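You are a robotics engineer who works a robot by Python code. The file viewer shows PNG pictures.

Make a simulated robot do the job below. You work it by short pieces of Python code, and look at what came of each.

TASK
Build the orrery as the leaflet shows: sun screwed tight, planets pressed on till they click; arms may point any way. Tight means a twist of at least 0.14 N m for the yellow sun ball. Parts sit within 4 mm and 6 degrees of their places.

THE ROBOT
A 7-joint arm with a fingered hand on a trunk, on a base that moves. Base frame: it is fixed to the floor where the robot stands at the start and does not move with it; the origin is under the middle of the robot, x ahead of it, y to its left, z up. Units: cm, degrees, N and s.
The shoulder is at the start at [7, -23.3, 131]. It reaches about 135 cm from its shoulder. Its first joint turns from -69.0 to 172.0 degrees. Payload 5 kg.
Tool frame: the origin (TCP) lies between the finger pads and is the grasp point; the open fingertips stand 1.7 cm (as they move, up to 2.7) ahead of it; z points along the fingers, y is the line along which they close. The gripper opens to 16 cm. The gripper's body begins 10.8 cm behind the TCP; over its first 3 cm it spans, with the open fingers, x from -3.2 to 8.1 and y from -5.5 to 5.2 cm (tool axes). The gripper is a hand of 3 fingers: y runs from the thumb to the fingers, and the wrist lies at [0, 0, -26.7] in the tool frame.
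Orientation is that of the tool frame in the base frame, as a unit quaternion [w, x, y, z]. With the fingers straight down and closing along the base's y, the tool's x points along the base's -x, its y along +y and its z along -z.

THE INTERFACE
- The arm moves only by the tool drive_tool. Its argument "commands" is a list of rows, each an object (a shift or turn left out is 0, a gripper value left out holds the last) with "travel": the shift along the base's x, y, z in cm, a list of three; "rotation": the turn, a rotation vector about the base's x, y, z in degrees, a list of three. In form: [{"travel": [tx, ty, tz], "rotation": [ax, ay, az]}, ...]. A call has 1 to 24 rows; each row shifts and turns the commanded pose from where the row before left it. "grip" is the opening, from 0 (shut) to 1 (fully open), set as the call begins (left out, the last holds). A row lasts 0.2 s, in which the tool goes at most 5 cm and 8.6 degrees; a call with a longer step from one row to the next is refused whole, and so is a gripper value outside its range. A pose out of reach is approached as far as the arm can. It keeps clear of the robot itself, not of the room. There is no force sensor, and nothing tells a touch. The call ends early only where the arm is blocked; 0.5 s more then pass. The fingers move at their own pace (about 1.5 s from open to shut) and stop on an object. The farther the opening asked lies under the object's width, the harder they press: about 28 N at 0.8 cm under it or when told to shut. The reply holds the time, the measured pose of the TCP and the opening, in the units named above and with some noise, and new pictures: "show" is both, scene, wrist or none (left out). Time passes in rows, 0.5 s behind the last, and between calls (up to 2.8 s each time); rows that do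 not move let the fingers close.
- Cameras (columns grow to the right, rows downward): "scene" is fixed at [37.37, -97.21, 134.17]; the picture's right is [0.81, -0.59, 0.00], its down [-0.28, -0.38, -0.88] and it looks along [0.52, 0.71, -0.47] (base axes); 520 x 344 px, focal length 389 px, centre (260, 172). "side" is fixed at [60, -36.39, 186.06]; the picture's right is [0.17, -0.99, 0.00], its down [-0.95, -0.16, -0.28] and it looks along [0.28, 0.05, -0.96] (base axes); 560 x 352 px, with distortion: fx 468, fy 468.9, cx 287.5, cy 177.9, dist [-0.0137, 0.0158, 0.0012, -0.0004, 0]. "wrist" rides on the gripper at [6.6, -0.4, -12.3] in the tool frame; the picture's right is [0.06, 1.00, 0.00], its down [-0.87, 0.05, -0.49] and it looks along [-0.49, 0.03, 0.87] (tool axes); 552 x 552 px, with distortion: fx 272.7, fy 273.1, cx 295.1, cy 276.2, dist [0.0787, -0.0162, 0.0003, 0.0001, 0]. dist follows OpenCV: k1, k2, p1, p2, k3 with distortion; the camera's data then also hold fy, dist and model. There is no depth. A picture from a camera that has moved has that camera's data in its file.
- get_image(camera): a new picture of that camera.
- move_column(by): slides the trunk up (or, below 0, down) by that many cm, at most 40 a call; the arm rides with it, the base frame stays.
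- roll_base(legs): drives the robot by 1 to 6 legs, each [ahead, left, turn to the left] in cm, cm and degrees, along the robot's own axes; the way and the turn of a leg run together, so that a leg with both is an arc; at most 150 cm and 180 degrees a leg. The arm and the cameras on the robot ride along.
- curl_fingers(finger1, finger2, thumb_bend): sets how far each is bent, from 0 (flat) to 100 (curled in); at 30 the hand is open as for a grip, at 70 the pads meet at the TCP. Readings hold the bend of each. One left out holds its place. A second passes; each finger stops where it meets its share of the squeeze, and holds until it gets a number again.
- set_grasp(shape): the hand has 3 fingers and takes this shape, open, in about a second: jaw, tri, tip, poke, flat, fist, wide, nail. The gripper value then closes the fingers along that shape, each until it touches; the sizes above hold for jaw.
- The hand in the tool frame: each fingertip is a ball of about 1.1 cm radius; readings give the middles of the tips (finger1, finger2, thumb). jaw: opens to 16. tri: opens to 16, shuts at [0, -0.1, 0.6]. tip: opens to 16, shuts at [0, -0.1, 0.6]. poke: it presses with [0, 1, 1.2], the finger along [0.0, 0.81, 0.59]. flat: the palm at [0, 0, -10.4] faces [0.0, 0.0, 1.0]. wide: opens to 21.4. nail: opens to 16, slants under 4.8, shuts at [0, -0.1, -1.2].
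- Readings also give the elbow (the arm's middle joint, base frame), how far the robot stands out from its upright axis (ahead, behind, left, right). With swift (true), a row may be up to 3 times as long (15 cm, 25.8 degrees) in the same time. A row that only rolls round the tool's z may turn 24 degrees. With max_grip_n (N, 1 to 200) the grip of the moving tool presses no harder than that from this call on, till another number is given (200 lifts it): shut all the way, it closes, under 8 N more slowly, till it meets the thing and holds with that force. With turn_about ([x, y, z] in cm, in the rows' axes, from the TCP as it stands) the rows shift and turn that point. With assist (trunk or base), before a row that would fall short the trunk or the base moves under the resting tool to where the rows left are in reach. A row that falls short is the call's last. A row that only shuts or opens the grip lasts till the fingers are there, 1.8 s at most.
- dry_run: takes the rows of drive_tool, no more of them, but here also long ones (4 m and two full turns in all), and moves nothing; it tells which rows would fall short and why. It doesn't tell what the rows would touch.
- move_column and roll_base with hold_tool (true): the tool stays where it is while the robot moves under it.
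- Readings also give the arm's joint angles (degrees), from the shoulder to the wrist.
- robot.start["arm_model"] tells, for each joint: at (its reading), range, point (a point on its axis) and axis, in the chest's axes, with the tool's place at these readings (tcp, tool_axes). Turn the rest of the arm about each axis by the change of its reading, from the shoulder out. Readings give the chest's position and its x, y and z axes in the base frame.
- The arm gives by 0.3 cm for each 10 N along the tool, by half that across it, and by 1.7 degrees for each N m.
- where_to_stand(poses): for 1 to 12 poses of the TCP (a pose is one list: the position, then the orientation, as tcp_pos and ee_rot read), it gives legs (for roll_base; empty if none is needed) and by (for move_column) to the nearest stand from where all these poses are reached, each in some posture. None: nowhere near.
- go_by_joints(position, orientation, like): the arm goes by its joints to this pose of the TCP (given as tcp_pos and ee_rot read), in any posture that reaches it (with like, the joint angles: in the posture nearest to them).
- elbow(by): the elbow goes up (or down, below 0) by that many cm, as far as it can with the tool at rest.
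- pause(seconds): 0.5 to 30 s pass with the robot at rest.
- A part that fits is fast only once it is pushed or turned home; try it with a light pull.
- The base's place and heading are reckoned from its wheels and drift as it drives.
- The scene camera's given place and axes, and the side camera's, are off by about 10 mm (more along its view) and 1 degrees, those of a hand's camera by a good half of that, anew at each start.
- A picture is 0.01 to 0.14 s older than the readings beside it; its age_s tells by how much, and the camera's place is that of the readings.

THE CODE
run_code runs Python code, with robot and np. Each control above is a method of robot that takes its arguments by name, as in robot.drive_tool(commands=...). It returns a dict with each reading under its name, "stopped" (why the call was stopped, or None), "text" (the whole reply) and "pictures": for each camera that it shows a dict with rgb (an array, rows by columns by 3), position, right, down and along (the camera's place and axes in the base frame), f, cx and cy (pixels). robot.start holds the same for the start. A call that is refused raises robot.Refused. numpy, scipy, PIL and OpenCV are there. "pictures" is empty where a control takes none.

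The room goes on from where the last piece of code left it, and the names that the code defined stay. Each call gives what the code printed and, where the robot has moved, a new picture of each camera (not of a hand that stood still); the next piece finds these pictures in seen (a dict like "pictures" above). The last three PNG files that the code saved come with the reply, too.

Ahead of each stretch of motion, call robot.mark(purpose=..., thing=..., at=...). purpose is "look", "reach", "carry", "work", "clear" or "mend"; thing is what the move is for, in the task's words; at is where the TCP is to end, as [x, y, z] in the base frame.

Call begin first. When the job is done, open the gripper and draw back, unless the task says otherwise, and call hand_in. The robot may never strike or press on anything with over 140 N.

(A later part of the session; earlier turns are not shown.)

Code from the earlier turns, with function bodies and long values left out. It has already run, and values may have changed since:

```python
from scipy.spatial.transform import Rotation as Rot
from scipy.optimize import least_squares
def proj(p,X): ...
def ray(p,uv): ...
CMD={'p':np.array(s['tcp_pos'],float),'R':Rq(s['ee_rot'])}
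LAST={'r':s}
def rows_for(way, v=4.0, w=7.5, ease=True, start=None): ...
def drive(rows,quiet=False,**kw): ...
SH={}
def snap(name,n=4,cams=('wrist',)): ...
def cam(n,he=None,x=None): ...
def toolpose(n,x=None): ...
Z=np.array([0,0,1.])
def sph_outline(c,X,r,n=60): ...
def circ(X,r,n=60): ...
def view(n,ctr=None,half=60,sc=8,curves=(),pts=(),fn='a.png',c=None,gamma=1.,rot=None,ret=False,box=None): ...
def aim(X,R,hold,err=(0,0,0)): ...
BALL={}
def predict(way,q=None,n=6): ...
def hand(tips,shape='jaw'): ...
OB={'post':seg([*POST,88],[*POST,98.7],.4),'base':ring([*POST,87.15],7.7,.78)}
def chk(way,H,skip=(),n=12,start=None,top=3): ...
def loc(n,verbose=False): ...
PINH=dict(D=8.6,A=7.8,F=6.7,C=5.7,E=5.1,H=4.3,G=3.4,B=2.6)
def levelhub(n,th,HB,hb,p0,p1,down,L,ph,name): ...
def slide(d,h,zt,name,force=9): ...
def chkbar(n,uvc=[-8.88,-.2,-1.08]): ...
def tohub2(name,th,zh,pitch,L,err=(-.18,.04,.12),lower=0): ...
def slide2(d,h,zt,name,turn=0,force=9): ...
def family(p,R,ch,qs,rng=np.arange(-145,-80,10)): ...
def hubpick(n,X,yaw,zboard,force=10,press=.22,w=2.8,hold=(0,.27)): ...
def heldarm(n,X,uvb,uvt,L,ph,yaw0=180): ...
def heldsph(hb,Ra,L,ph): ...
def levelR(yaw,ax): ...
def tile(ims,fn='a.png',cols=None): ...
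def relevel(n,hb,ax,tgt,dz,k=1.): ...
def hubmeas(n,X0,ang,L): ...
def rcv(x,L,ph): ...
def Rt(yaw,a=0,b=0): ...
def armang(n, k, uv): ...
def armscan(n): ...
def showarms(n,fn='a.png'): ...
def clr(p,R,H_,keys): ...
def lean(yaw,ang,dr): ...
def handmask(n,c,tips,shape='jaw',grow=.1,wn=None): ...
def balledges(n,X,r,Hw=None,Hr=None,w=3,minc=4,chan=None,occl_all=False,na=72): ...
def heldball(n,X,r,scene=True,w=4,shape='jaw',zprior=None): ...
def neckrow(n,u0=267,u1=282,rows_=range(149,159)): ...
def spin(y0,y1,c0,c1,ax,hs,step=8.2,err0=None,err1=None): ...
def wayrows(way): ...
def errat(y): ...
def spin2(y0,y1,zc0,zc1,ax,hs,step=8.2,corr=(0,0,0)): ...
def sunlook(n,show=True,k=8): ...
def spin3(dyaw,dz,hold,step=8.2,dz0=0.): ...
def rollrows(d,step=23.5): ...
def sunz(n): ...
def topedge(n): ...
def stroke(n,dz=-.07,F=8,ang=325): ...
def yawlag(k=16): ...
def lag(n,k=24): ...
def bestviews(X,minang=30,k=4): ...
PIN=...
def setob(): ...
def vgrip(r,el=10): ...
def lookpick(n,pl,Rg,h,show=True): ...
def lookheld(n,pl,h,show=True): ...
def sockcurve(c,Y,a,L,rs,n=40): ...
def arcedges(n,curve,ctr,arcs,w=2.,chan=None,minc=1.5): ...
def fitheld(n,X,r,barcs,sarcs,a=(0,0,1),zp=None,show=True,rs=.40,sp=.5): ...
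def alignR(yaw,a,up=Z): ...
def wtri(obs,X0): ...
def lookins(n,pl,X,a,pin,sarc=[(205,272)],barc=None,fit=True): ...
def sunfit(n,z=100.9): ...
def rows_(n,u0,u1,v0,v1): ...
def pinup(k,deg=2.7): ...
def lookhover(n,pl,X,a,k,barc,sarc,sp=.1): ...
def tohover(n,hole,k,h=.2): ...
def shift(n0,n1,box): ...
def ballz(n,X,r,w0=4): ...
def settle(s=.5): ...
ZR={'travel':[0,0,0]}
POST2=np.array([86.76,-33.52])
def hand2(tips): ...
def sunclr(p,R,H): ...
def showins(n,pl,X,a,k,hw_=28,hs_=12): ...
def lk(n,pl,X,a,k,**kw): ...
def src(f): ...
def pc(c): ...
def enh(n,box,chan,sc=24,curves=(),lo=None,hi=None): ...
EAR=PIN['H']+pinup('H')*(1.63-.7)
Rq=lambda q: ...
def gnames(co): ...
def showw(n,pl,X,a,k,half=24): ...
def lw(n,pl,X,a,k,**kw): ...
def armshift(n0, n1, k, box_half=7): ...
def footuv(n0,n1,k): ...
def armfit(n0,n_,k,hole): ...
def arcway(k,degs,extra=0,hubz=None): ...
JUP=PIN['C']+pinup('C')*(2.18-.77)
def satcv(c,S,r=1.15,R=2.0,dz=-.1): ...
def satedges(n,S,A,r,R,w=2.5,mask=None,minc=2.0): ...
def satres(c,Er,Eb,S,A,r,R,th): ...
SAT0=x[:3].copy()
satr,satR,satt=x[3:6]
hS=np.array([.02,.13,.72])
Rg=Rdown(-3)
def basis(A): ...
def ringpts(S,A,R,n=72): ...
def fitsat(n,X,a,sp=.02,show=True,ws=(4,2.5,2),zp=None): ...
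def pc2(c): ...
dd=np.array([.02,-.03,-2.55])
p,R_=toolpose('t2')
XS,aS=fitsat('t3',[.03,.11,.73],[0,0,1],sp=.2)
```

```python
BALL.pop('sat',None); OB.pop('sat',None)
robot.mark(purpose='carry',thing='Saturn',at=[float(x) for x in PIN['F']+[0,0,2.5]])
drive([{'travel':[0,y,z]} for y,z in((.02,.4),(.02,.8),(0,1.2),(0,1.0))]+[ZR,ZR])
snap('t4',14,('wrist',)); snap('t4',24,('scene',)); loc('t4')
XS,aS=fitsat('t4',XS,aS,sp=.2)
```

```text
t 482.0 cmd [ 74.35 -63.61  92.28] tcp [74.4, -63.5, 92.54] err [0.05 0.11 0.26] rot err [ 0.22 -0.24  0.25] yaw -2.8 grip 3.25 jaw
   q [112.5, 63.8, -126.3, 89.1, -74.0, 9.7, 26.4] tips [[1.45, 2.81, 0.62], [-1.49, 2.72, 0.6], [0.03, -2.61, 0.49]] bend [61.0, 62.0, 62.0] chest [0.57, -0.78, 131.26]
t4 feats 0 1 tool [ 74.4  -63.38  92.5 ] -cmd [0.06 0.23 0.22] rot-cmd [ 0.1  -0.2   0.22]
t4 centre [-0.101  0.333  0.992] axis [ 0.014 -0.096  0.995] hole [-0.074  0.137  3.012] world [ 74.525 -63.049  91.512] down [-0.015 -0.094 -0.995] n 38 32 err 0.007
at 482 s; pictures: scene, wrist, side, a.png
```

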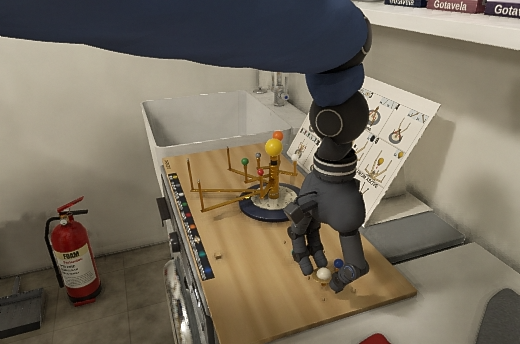

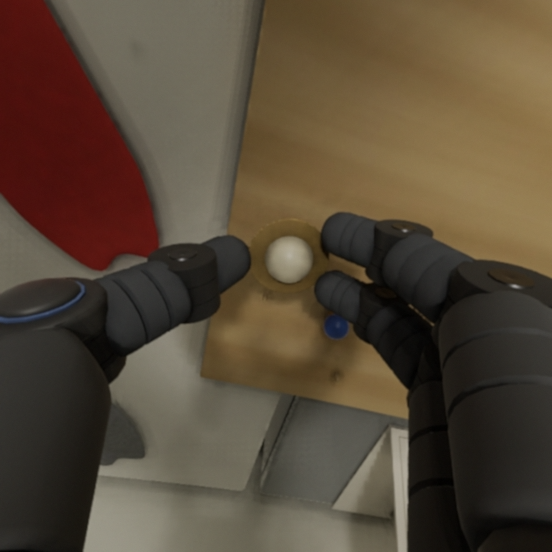

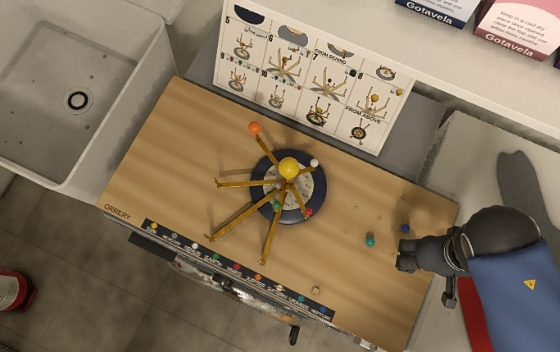

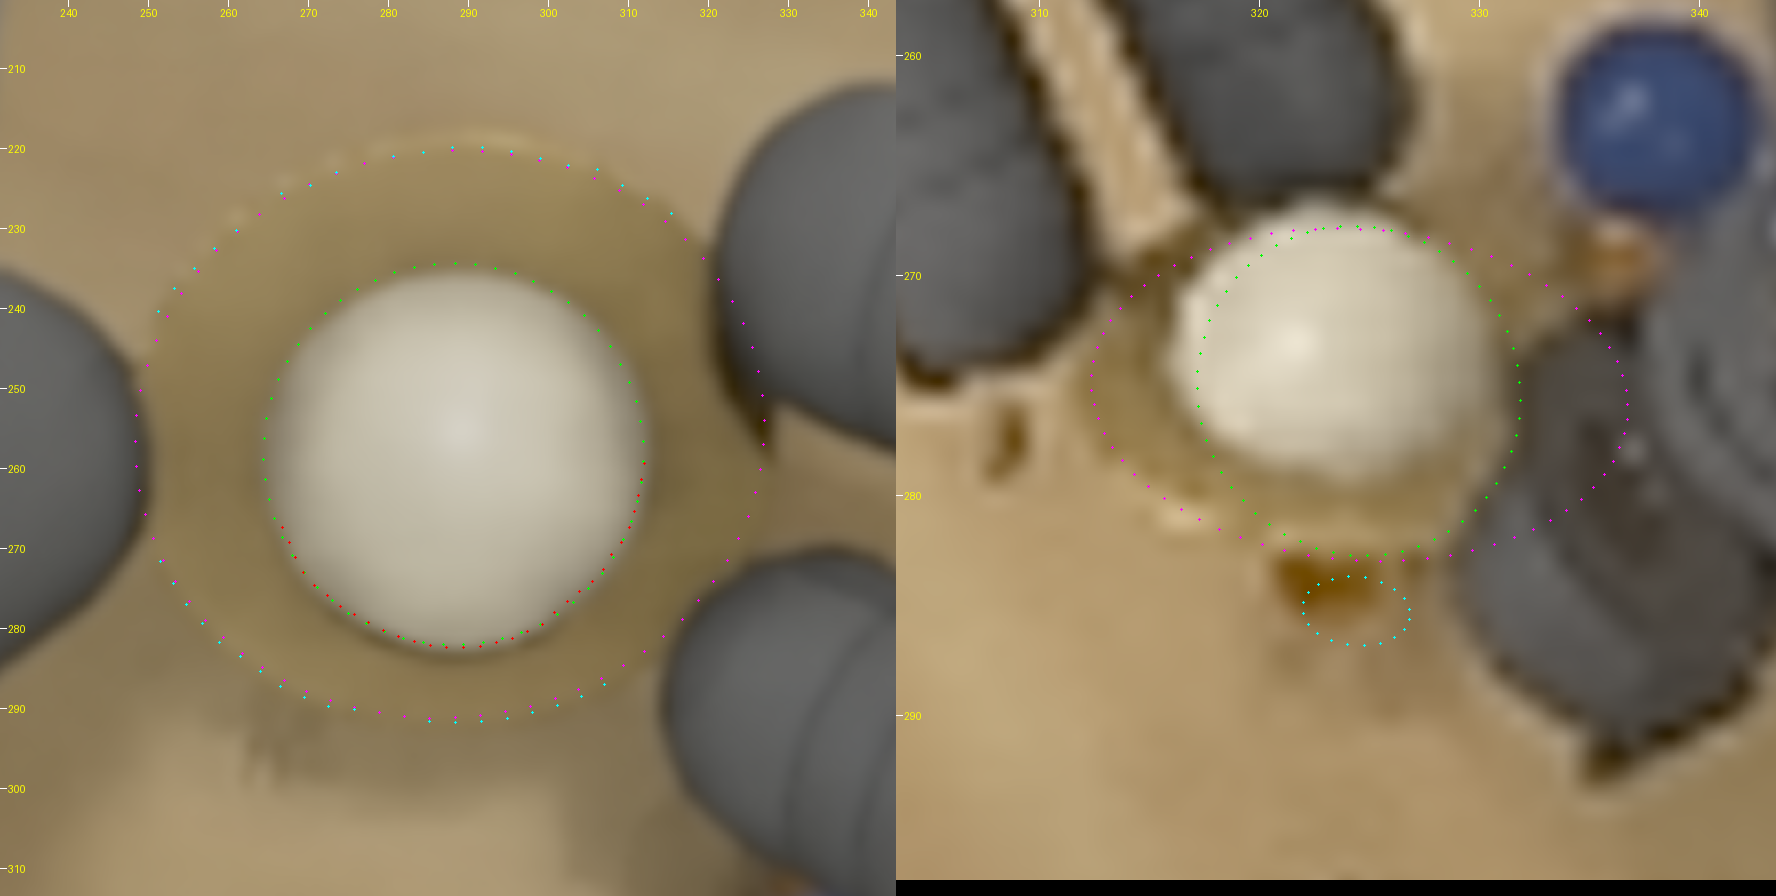

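```python
print('ball shift t3->t4',shift('t3','t4',(262,232,316,286)))
XS=np.array([.044,.334,.721]); aS=np.array([-.005,-.064,.998])
def showsat(n,X,a,k=None,hw_=50):
    p,R_=toolpose(n); c=cam(n); cs=cam(n+'_scene'); Y=p+R_.apply(X); A=R_.apply(a); hw=Y+A*2.03
    cv=lambda c:[sph_outline(c,Y,satr),np.r_[ringpts(Y+A*.07,A,satR),ringpts(Y-A*.07,A,satR)],ringpts(hw,A,.4,20)]+([np.r_[circ(PIN[k],.13,10),circ(PIN[k]-pinup(k)*.7,.28,16),circ(PIN[k]-pinup(k)*3,.28,16),circ(PIN[k]-pinup(k)*(PINH[k]-.2),.28,16)]] if k else [])
    if k: print('pin-hole',(PIN[k]-hw).round(3),'scene pin',proj(cs,PIN[k])[0].round(2),'hole',proj(cs,hw)[0].round(2),'wrist pin',proj(c,PIN[k])[0].round(2))
    tile([view(n,proj(c,Y)[0]-[0,hw_-46],half=hw_,sc=448/hw_,gamma=.6,ret=True,curves=cv(c)),view(n+'_scene',Y+A*1.6,half=14,sc=32,gamma=.7,ret=True,curves=cv(cs))])
showsat('t4',XS,aS)
```

```text
ball shift t3->t4 [-0.02 -0.39]
at 482 s; pictures: a.png
```

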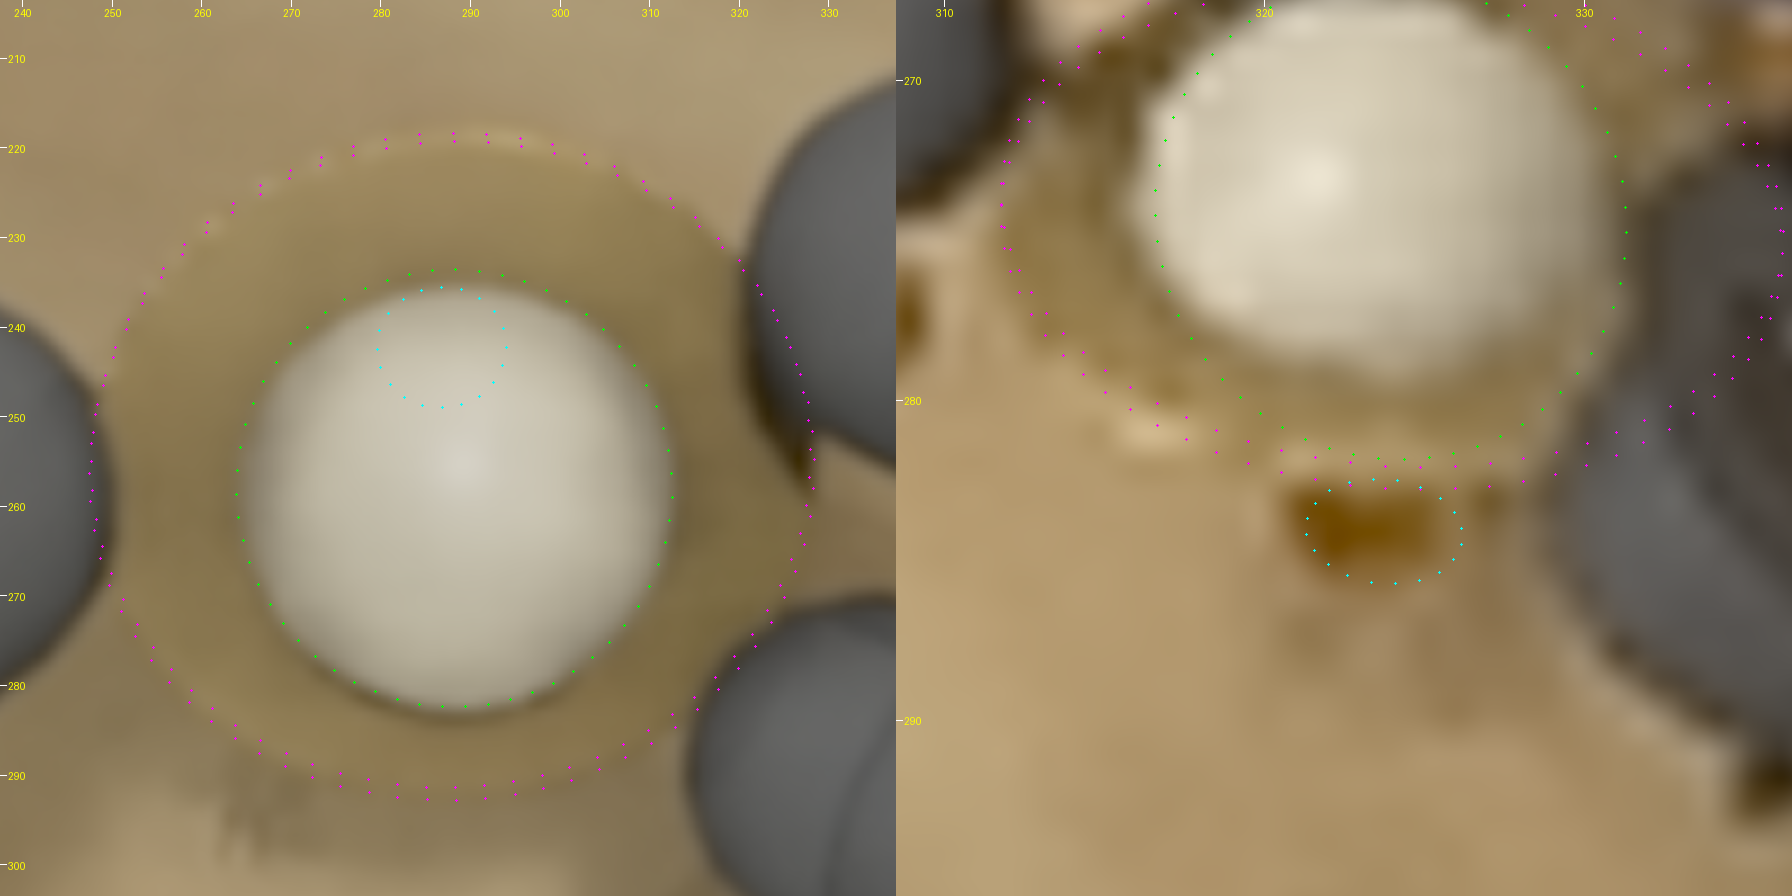

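```python
XS=np.array([.06,.333,.73]); aS=np.array([0,-.07,1.]); aS/=np.linalg.norm(aS); holeS=XS+aS*2.03
RF=alignR(-3,aS,pinup('F')); ERRP=np.array([-.03,.28,.28])
ph=aim(PIN['F']+[.9,0,1.8],RF,holeS,ERRP); print(ph)
pin_t=RF.inv().apply(PIN['F']-(ph+ERRP)); p,R_=toolpose('t4'); print('pin would show at',proj(cam('t4'),p+R_.apply(pin_t))[0])
way=[(CMD['p']+[.3,1.5,4.5],Rg),(np.array([76,-50,104.]),Rg),(np.array([77.5,-38,106.2]),Rg),(np.array([80.5,-26,105.5]),RF),(ph+[-.6,-1.2,1.4],RF),(ph,RF)]
HH=np.r_[hand(LAST['r']['fingertips']),[[*XS,1.2],[*(XS+aS*1.7),.45]],np.c_[ringpts(XS,aS,1.9,16),np.full(16,.1)]]
chk([(p_+ERRP,R__) for p_,R__ in way],HH); predict(way)
```

```text
[ 84.381 -19.58  101.67 ]
pin would show at [286.579 215.746]
 -> [ 74.6 -61.8  97.1] [('nep', 5.01), ('ura', 6.93), ('mars', 16.16)]
 -> [ 76.  -49.7 104.3] [('mars', 7.72), ('nep', 8.51), ('ura', 8.67)]
 -> [ 77.5 -37.7 106.5] [('mars', 3.96), ('risE', 5.44), ('ear', 5.51)]
 -> [ 80.5 -25.7 105.8] [('ear', 3.61), ('mars', 4.35), ('mer', 5.18)]
 -> [ 83.8 -20.5 103.4] [('risF', 3.17), ('ear', 5.62), ('mer', 5.74)]
 -> [ 84.4 -19.3 102. ] [('risF', 1.75), ('sun', 7.13), ('mer', 7.55)]
[ 74.6 -62.1  96.8] -3 q [ 115.   63. -125.   90.  -77.   11.   28.] err 0.0 shelf 10.4
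[ 76. -50. 104.] -3 q [ 118.   57. -121.   97.  -81.   14.   40.] err 0.0 shelf 10.8
[ 77.5 -38.  106.2] -3 q [ 117.   49. -117.  100.  -81.   16.   51.] err 0.0 shelf 12.6
[ 80.5 -26.  105.5] -3 q [ 114.   39. -114.   98.  -77.   17.   60.] err 0.0 shelf 14.3
[ 83.8 -20.8 103.1] -3 q [ 111.   33. -114.   93.  -75.   16.   61.] err 0.0 shelf 13.1
[ 84.4 -19.6 101.7] -3 q [ 109.   32. -114.   92.  -75.   16.   62.] err 0.0 shelf 12.9
at 482 s; pictures: none, as the robot has not moved
```

```python
ph=aim(PIN['F']+[1.15,0,2.0],RF,holeS,ERRP)
way=[(CMD['p']+[.3,1.5,4.5],Rg),(np.array([76.5,-50,104.]),Rg),(np.array([79,-38,106.8]),Rg),(np.array([82.5,-26,105.8]),RF),(ph+[-.2,-1.2,1.3],RF),(ph,RF)]
chk([(p_+ERRP,R__) for p_,R__ in way],HH)
drive(rows_for(way,v=4.2)+[ZR,ZR])
snap('t5',16,('wrist',)); snap('t5',30,('scene',)); loc('t5')
X5,a5=fitsat('t5',XS,aS,sp=.05,show=False,ws=(1.8,1.5))
showsat('t5',XS,aS,'F',hw_=62)
def cvpin(k): return [circ(PIN[k],.13,10),circ(PIN[k]-pinup(k)*.7,.28,16),circ(PIN[k]-pinup(k)*2,.28,16)]
tile([view('t5',PIN['F']-[0,0,.7],half=16,sc=28,gamma=.6,ret=True,curves=cvpin('F')),view('t5_scene',PIN['F']-[0,0,.7],half=8,sc=56,gamma=.7,ret=True,curves=cvpin('F'))],fn='b.png')
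```

```text
-> [ 74.6 -61.8  97.1] [('nep', 5.01), ('ura', 6.93), ('mars', 16.16)]
 -> [ 76.5 -49.7 104.3] [('mars', 7.64), ('nep', 8.49), ('ura', 8.66)]
 -> [ 79.  -37.7 107.1] [('mars', 4.01), ('sun', 5.36), ('risE', 5.56)]
 -> [ 82.5 -25.7 106.1] [('ear', 4.05), ('sun', 4.36), ('mer', 4.48)]
 -> [ 84.4 -20.5 103.5] [('risF', 3.37), ('sun', 5.14), ('mer', 5.48)]
 -> [ 84.6 -19.3 102.2] [('risF', 2.03), ('sun', 7.02), ('mer', 7.64)]
t 485.7 cmd [ 84.63 -19.58 101.87] tcp [84.66, -19.39, 102.13] err [0.03 0.19 0.26] rot err [-0.13 -0.02  0.11] yaw -2.9 grip 3.26 jaw
   q [113.7, 30.6, -119.8, 92.7, -70.1, 18.8, 63.4] tips [[1.45, 2.81, 0.62], [-1.49, 2.72, 0.6], [0.03, -2.61, 0.49]] bend [61.0, 62.0, 62.0] chest [0.59, -0.49, 131.17]
t5 feats 39 0 tool [ 84.66 -19.35 102.27] -cmd [0.03 0.23 0.4 ] rot-cmd [-0.03 -0.16  0.02]
t5 centre [0.033 0.343 0.729] axis [ 0.013 -0.07   0.997] hole [0.06  0.202 2.754] world [ 84.653 -18.984 101.55 ] down [-0.    -0.045 -0.999] n 44 32 err 0.005
pin-hole [-1.213  0.048 -2.12 ] scene pin [227.72 144.79] hole [231.53 135.86] wrist pin [287.38 208.82]
at 486 s; pictures: scene, wrist, side, a.png, b.png
```

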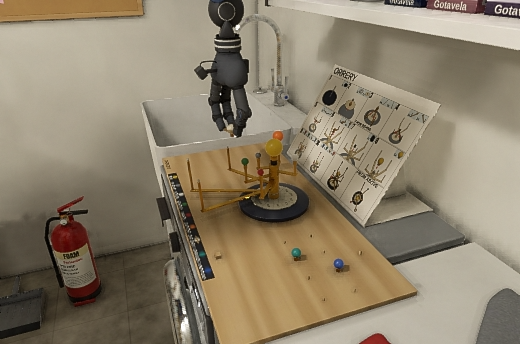

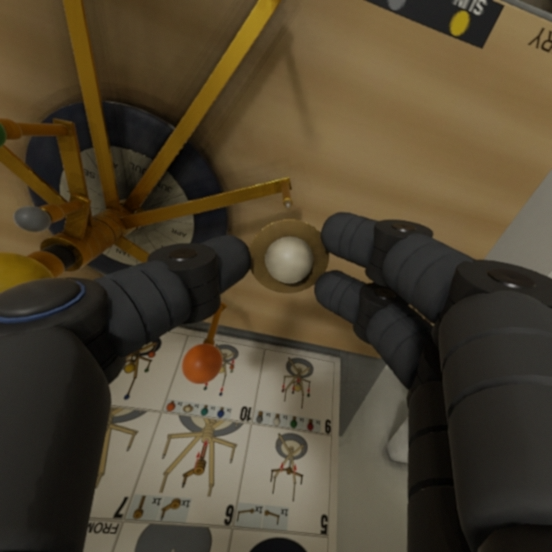

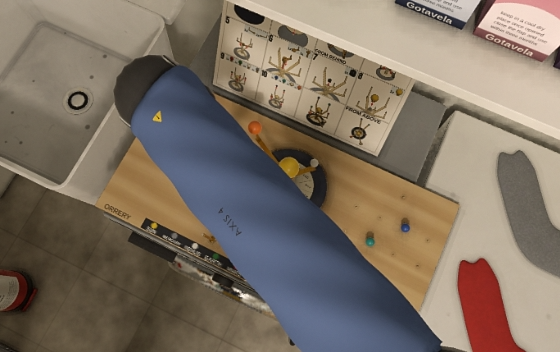

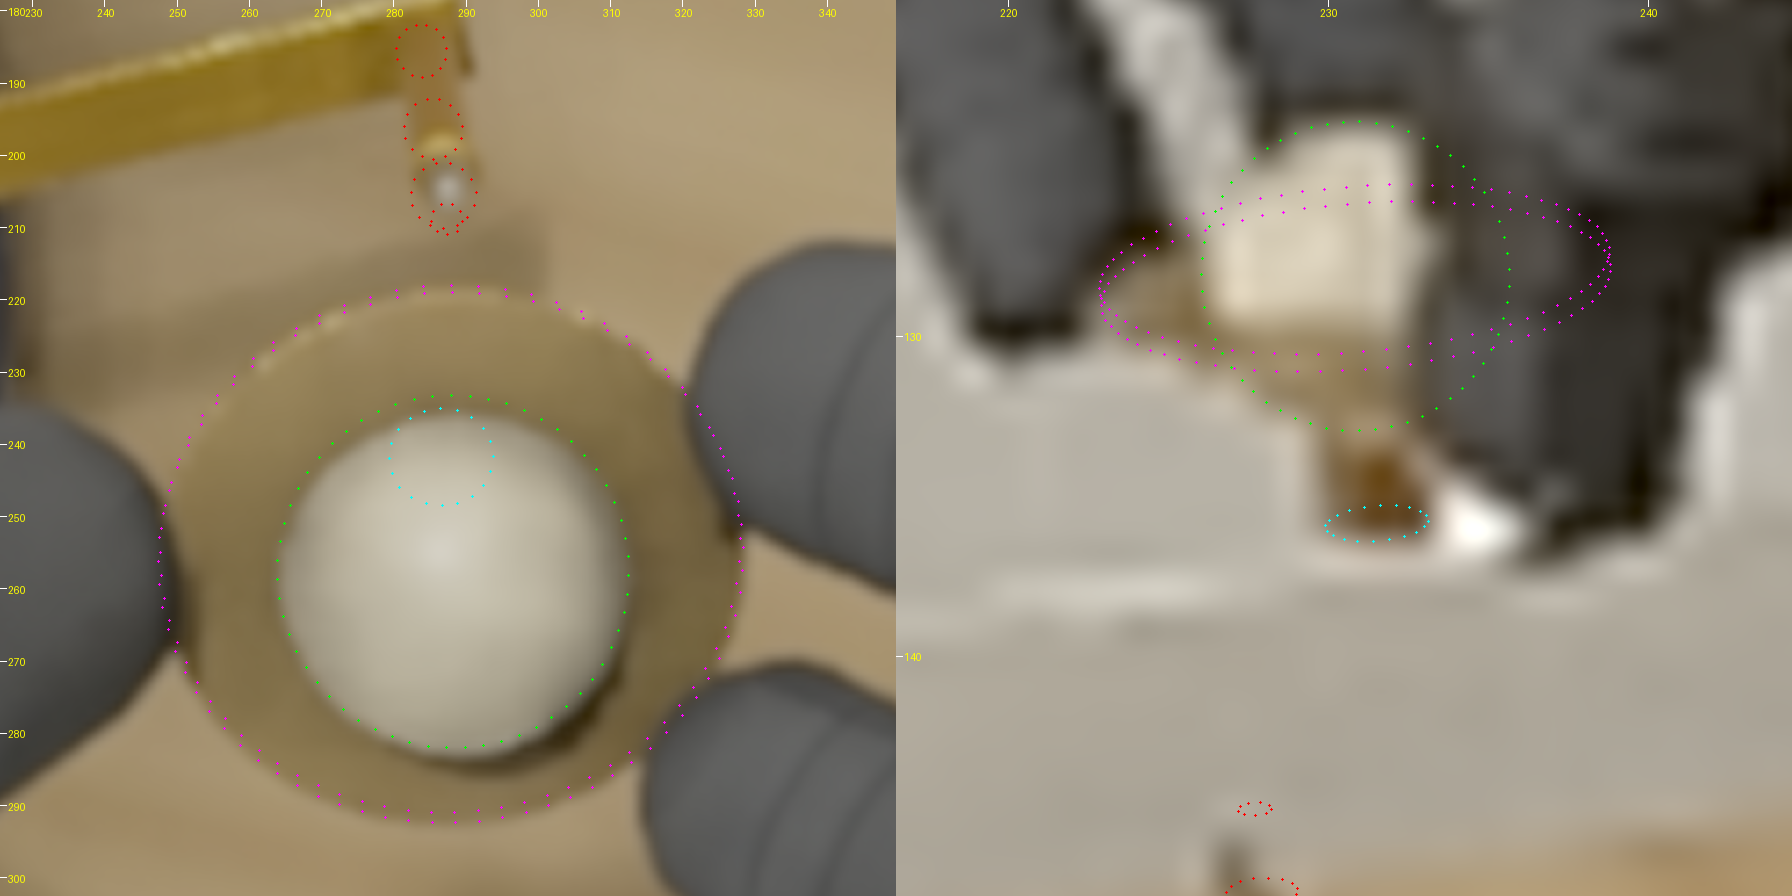

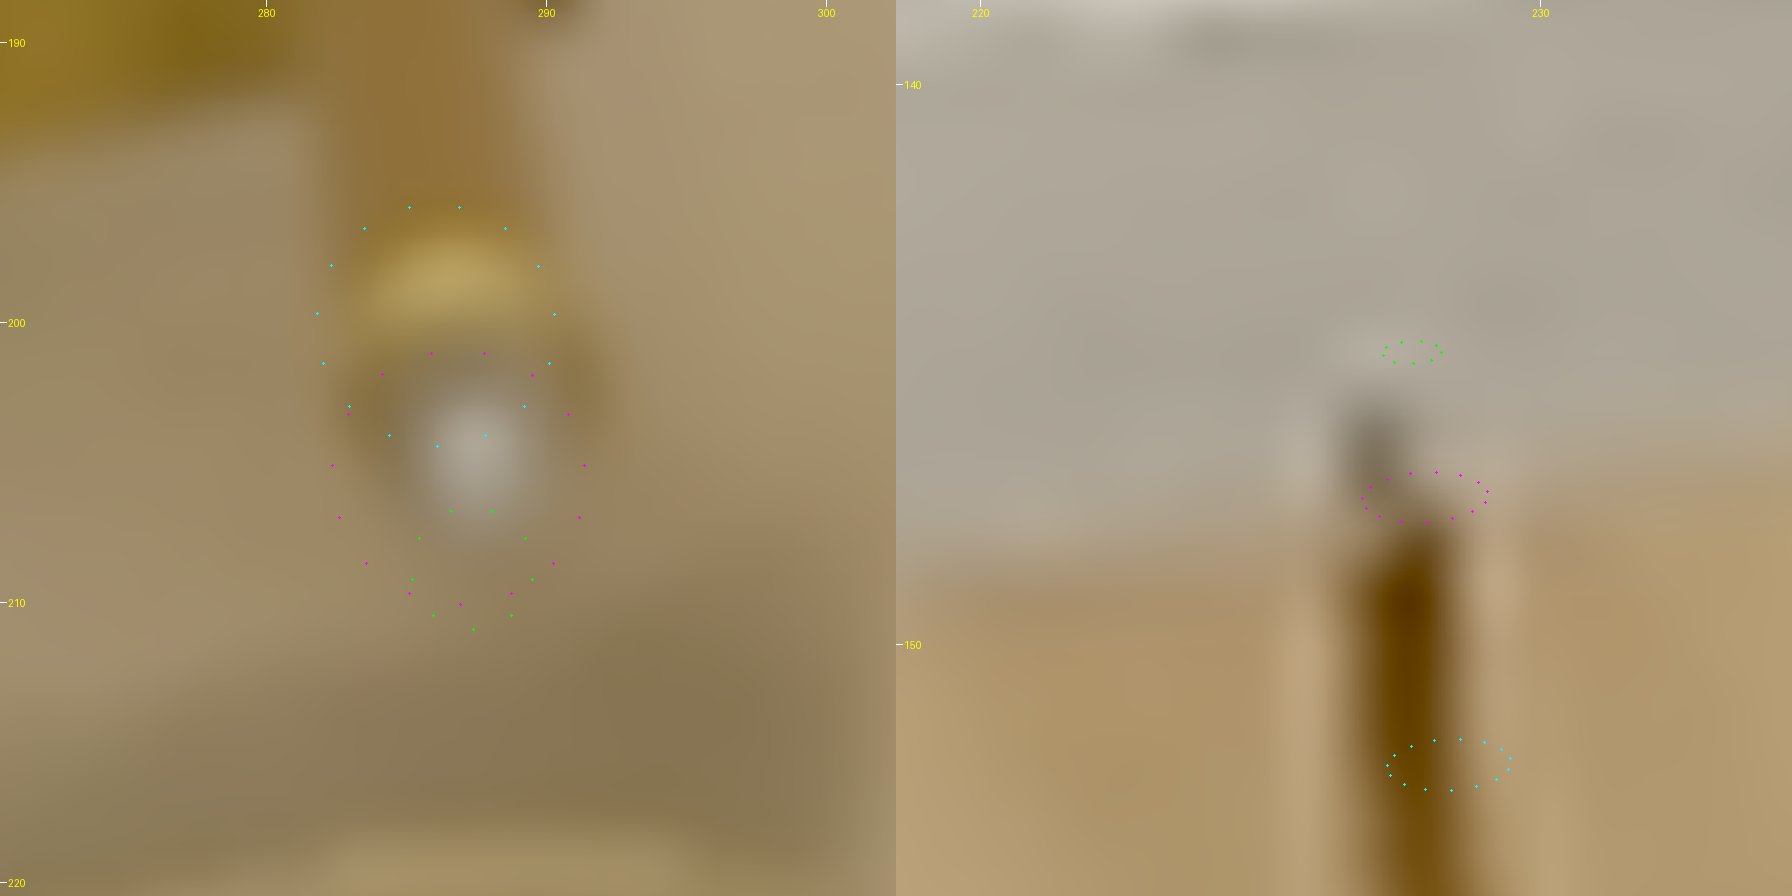

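```python
Sn,res=wtri([('t5',np.array([287.2,202.3]),.5),('t5_scene',np.array([227.4,147.55]),.25)],PIN['F']-pinup('F')*.7); print(Sn,res)
PIN['F']=Sn+pinup('F')*.7; print(PIN['F'],np.linalg.norm(PIN['F'][:2]-POST2))
XS=(XS+X5)/2; aS=(aS+a5)/2; aS/=np.linalg.norm(aS); holeS=XS+aS*2.03
tohover('t5',holeS,'F',h=.32); drive([ZR],quiet=True)
def lsat(n,**kw):
    snap(n,14,('wrist',)); snap(n,30,('scene',)); loc(n); showsat(n,XS,aS,'F',**kw)
lsat('t6',hw_=62)
```

```text
[ 83.256 -19.055  96.688] [('t5', [-0.05, 0.12]), ('t5_scene', [-0.13, 0.04])]
[ 83.249 -19.022  97.387] 14.91673268347002
hole [ 84.653 -19.082  99.521] move [-1.408  0.074 -1.814]
t 486.9 cmd [ 83.22 -19.51 100.06] tcp [83.2, -19.28, 100.32] err [-0.02  0.23  0.26] rot err [-0.02 -0.03  0.11] yaw -2.9 grip 3.26 jaw
   q [113.2, 31.3, -120.5, 95.2, -68.7, 17.4, 65.1] tips [[1.45, 2.81, 0.62], [-1.49, 2.72, 0.6], [0.03, -2.61, 0.49]] bend [61.0, 62.0, 62.0] chest [0.59, -0.5, 130.95]
t6 feats 27 0 tool [ 83.2  -19.28 100.41] -cmd [-0.03  0.23  0.35] rot-cmd [-0.01 -0.18  0.03]
pin-hole [ 0.053 -0.008 -0.269] scene pin [227.03 145.  ] hole [226.78 144.05] wrist pin [286.59 240.85]
at 487 s; pictures: scene, wrist, side, a.png
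```

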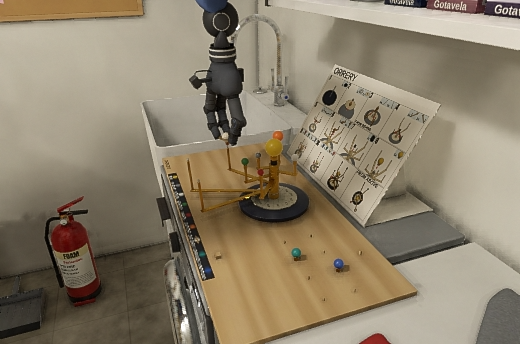

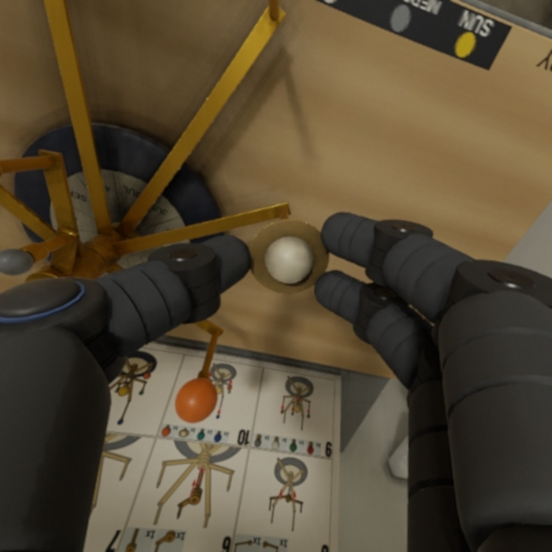

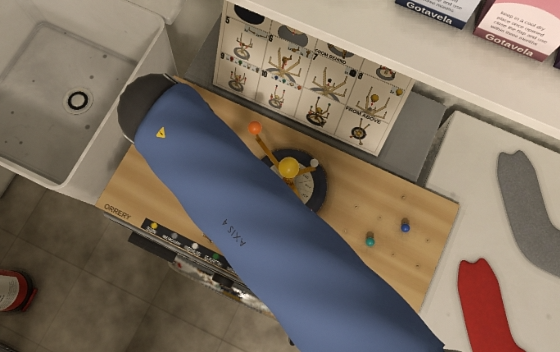

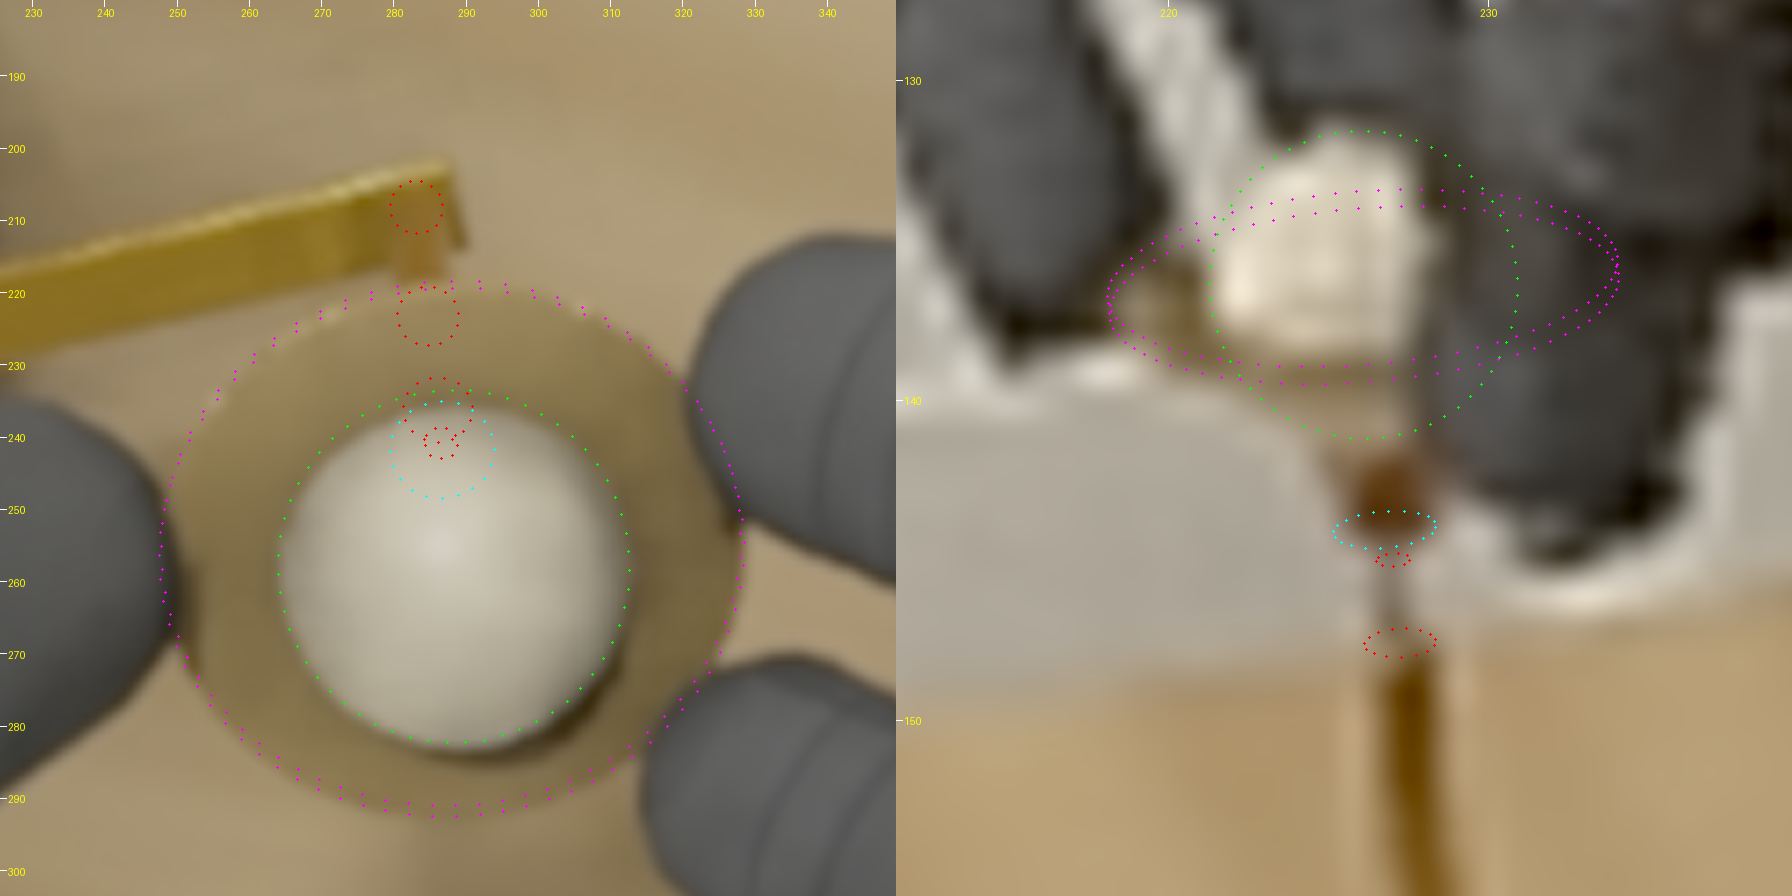

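```python
robot.mark(purpose='work',thing='press Saturn onto its pin',at=[float(x) for x in CMD['p']+[0,.4,-2.0]])
drive([{'travel':[.04,0,-.15]},{'travel':[0,-.005,-.2]},{'travel':[0,-.005,-.2]},ZR,ZR],quiet=True)
lsat('t7',hw_=62)
print('foot',armshift('t6','t7','F'),'scene arm',shift('t6_scene','t7_scene',(223,160,240,173)),'ball',shift('t6','t7',(262,232,316,286)))
tile([view(n_+'_scene',(230,155),half=19,sc=16,gamma=.7,ret=True) for n_ in('t6','t7')],fn='b.png')
```

```text
t7 feats 25 0 tool [ 83.28 -19.26  99.82] -cmd [0.02 0.25 0.31] rot-cmd [-0.03 -0.16  0.01]
pin-hole [-0.028 -0.022  0.321] scene pin [227.03 145.  ] hole [227.15 146.12] wrist pin [286.26 243.75]
foot [ 0.06 -0.15] scene arm [-0.    0.02] ball [0.01 0.01]
at 488 s; pictures: scene, wrist, side, a.png, b.png
```

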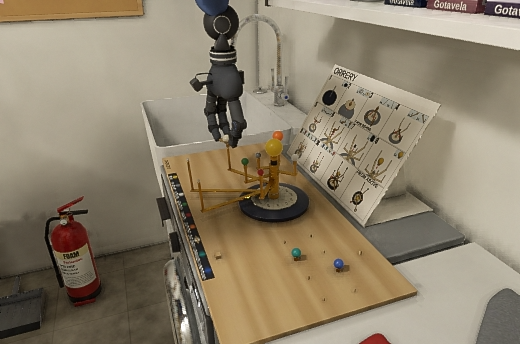

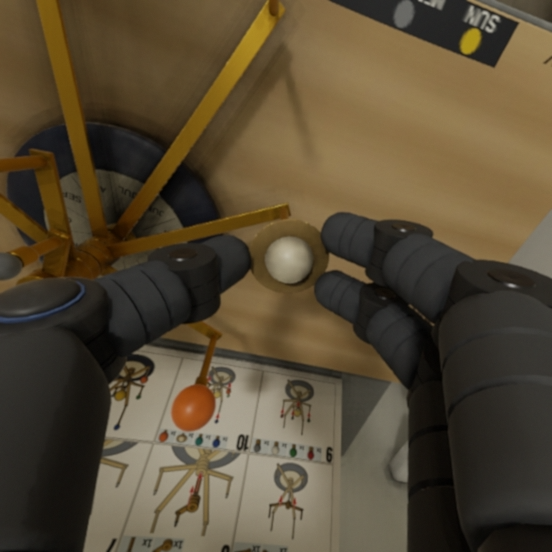

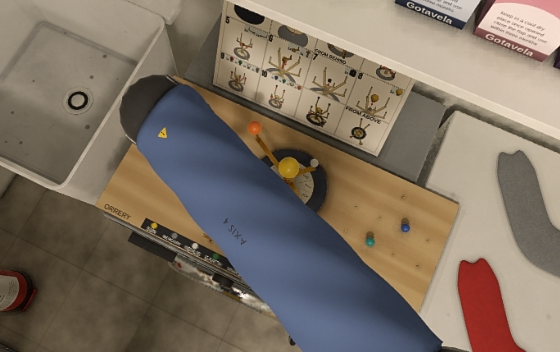

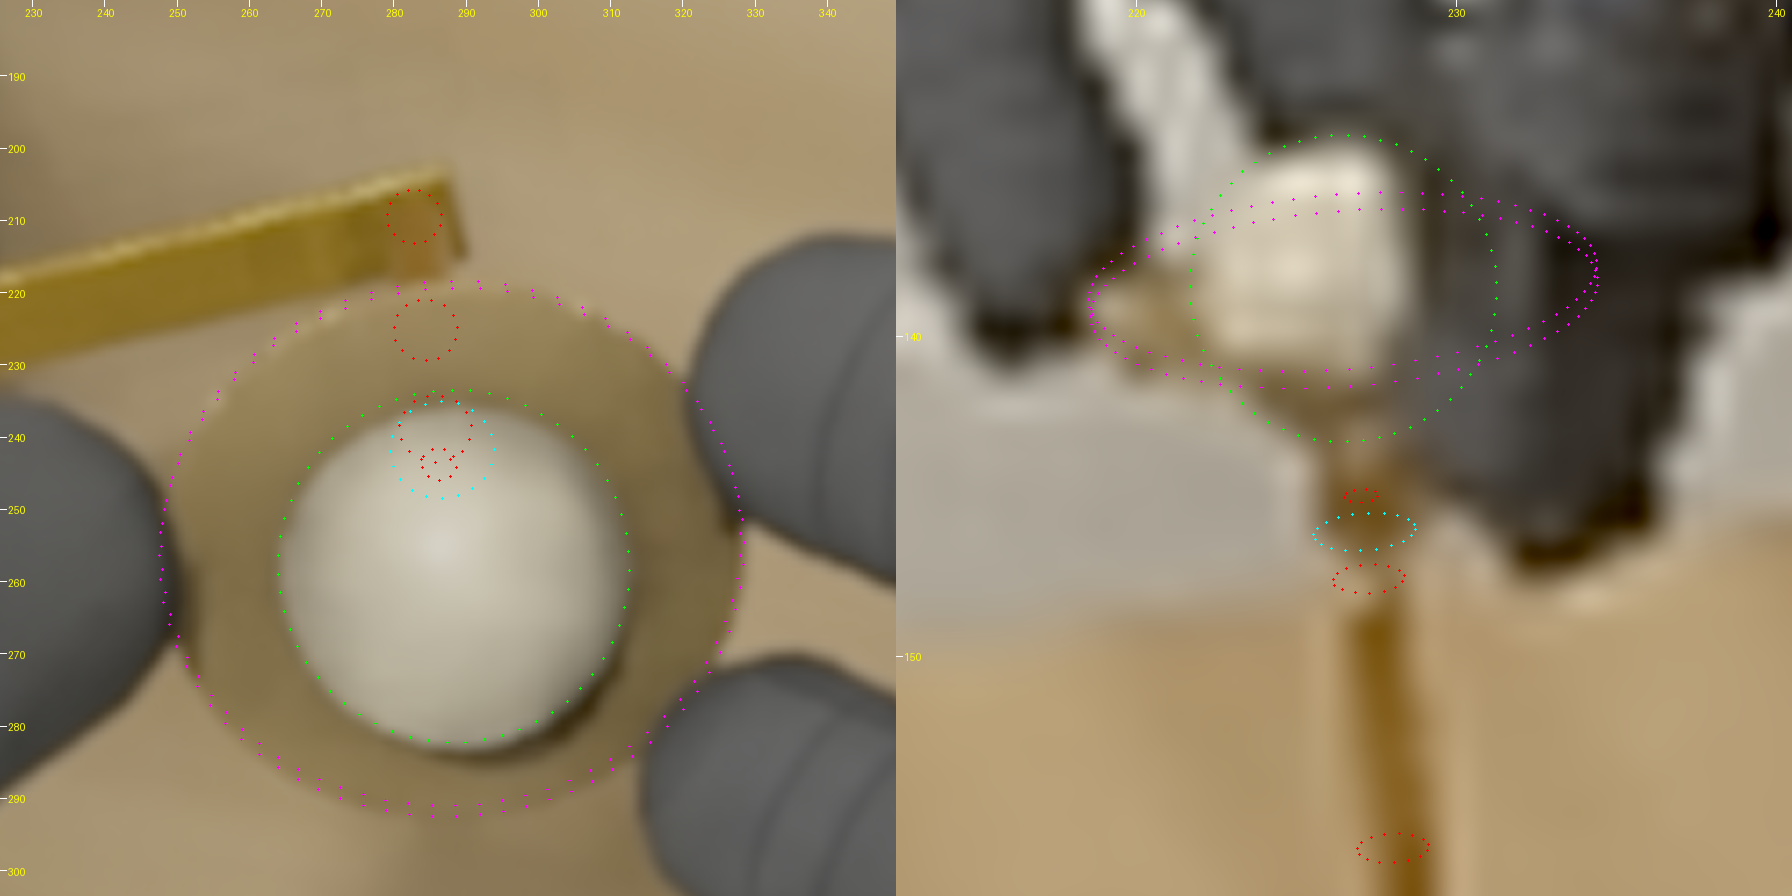

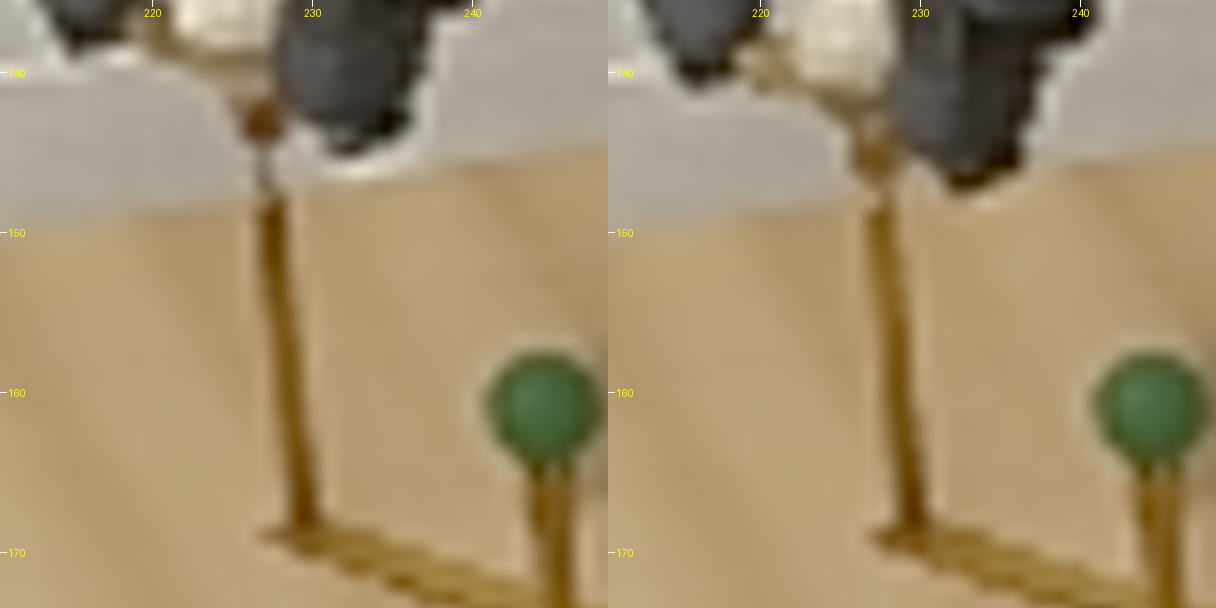

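```python
def pressway(k,depth,degs):
    o_=np.r_[PIN[k][:2]-POST2,0]; o_/=np.linalg.norm(o_); t_=np.cross(Z,o_); hub=np.r_[POST2,89.9+.9*'DAFCEHGB'.index(k)]
    P=CMD['p']-pinup(k)*depth; out_=[(CMD['p']-pinup(k)*depth/2,CMD['R']),(P,CMD['R'])] if depth>.2 else []
    for a_ in degs:
        Rr=Rot.from_rotvec(t_*np.radians(a_)); out_.append((hub+Rr.apply(P-hub),Rr*CMD['R']))
    return out_
way=pressway('F',.43,[1.2,2.4,3.6])
drive(wayrows(way)+[ZR,ZR])
lsat('t8',hw_=62)
armfit('t6','t8','F',holeS)
print('ball',shift('t6','t8',(262,232,316,286)),'base',shift('t6_scene','t8_scene',(240,200,310,225)),'sun',shift('t6_scene','t8_scene',(264,146,276,166)))
tile([view(n_+'_scene',(230,157),half=21,sc=15,gamma=.7,ret=True) for n_ in('t7','t8')],fn='b.png')
```

```text
t 489.8 cmd [ 83.17 -19.11  98.16] tcp [83.12, -18.95, 98.47] err [-0.05  0.16  0.31] rot err [-0.1  -0.23  0.08] yaw -2.8 grip 3.28 jaw
   q [112.3, 29.2, -121.3, 95.4, -69.6, 14.4, 66.7] tips [[1.45, 2.81, 0.62], [-1.49, 2.72, 0.6], [0.02, -2.68, 0.5]] bend [61.0, 62.0, 62.0] chest [0.57, -0.47, 130.95]
t8 feats 26 0 tool [ 83.13 -18.9   98.59] -cmd [-0.04  0.21  0.43] rot-cmd [-0.01 -0.26  0.02]
pin-hole [ 0.076 -0.216  1.559] scene pin [227.03 145.  ] hole [226.64 150.48] wrist pin [280.46 255.83]
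t8 foot [284.28 210.88] swing,dip,depth,roll [ 0.02  3.34  0.68 -0.24] [ 0.   0.2 -0.  -1.2  0.3 -0.2]
ball [-0.29  0.63] base [-0.02 -0.09] sun [-0.  0.]
at 490 s; pictures: scene, wrist, side, a.png, b.png
```

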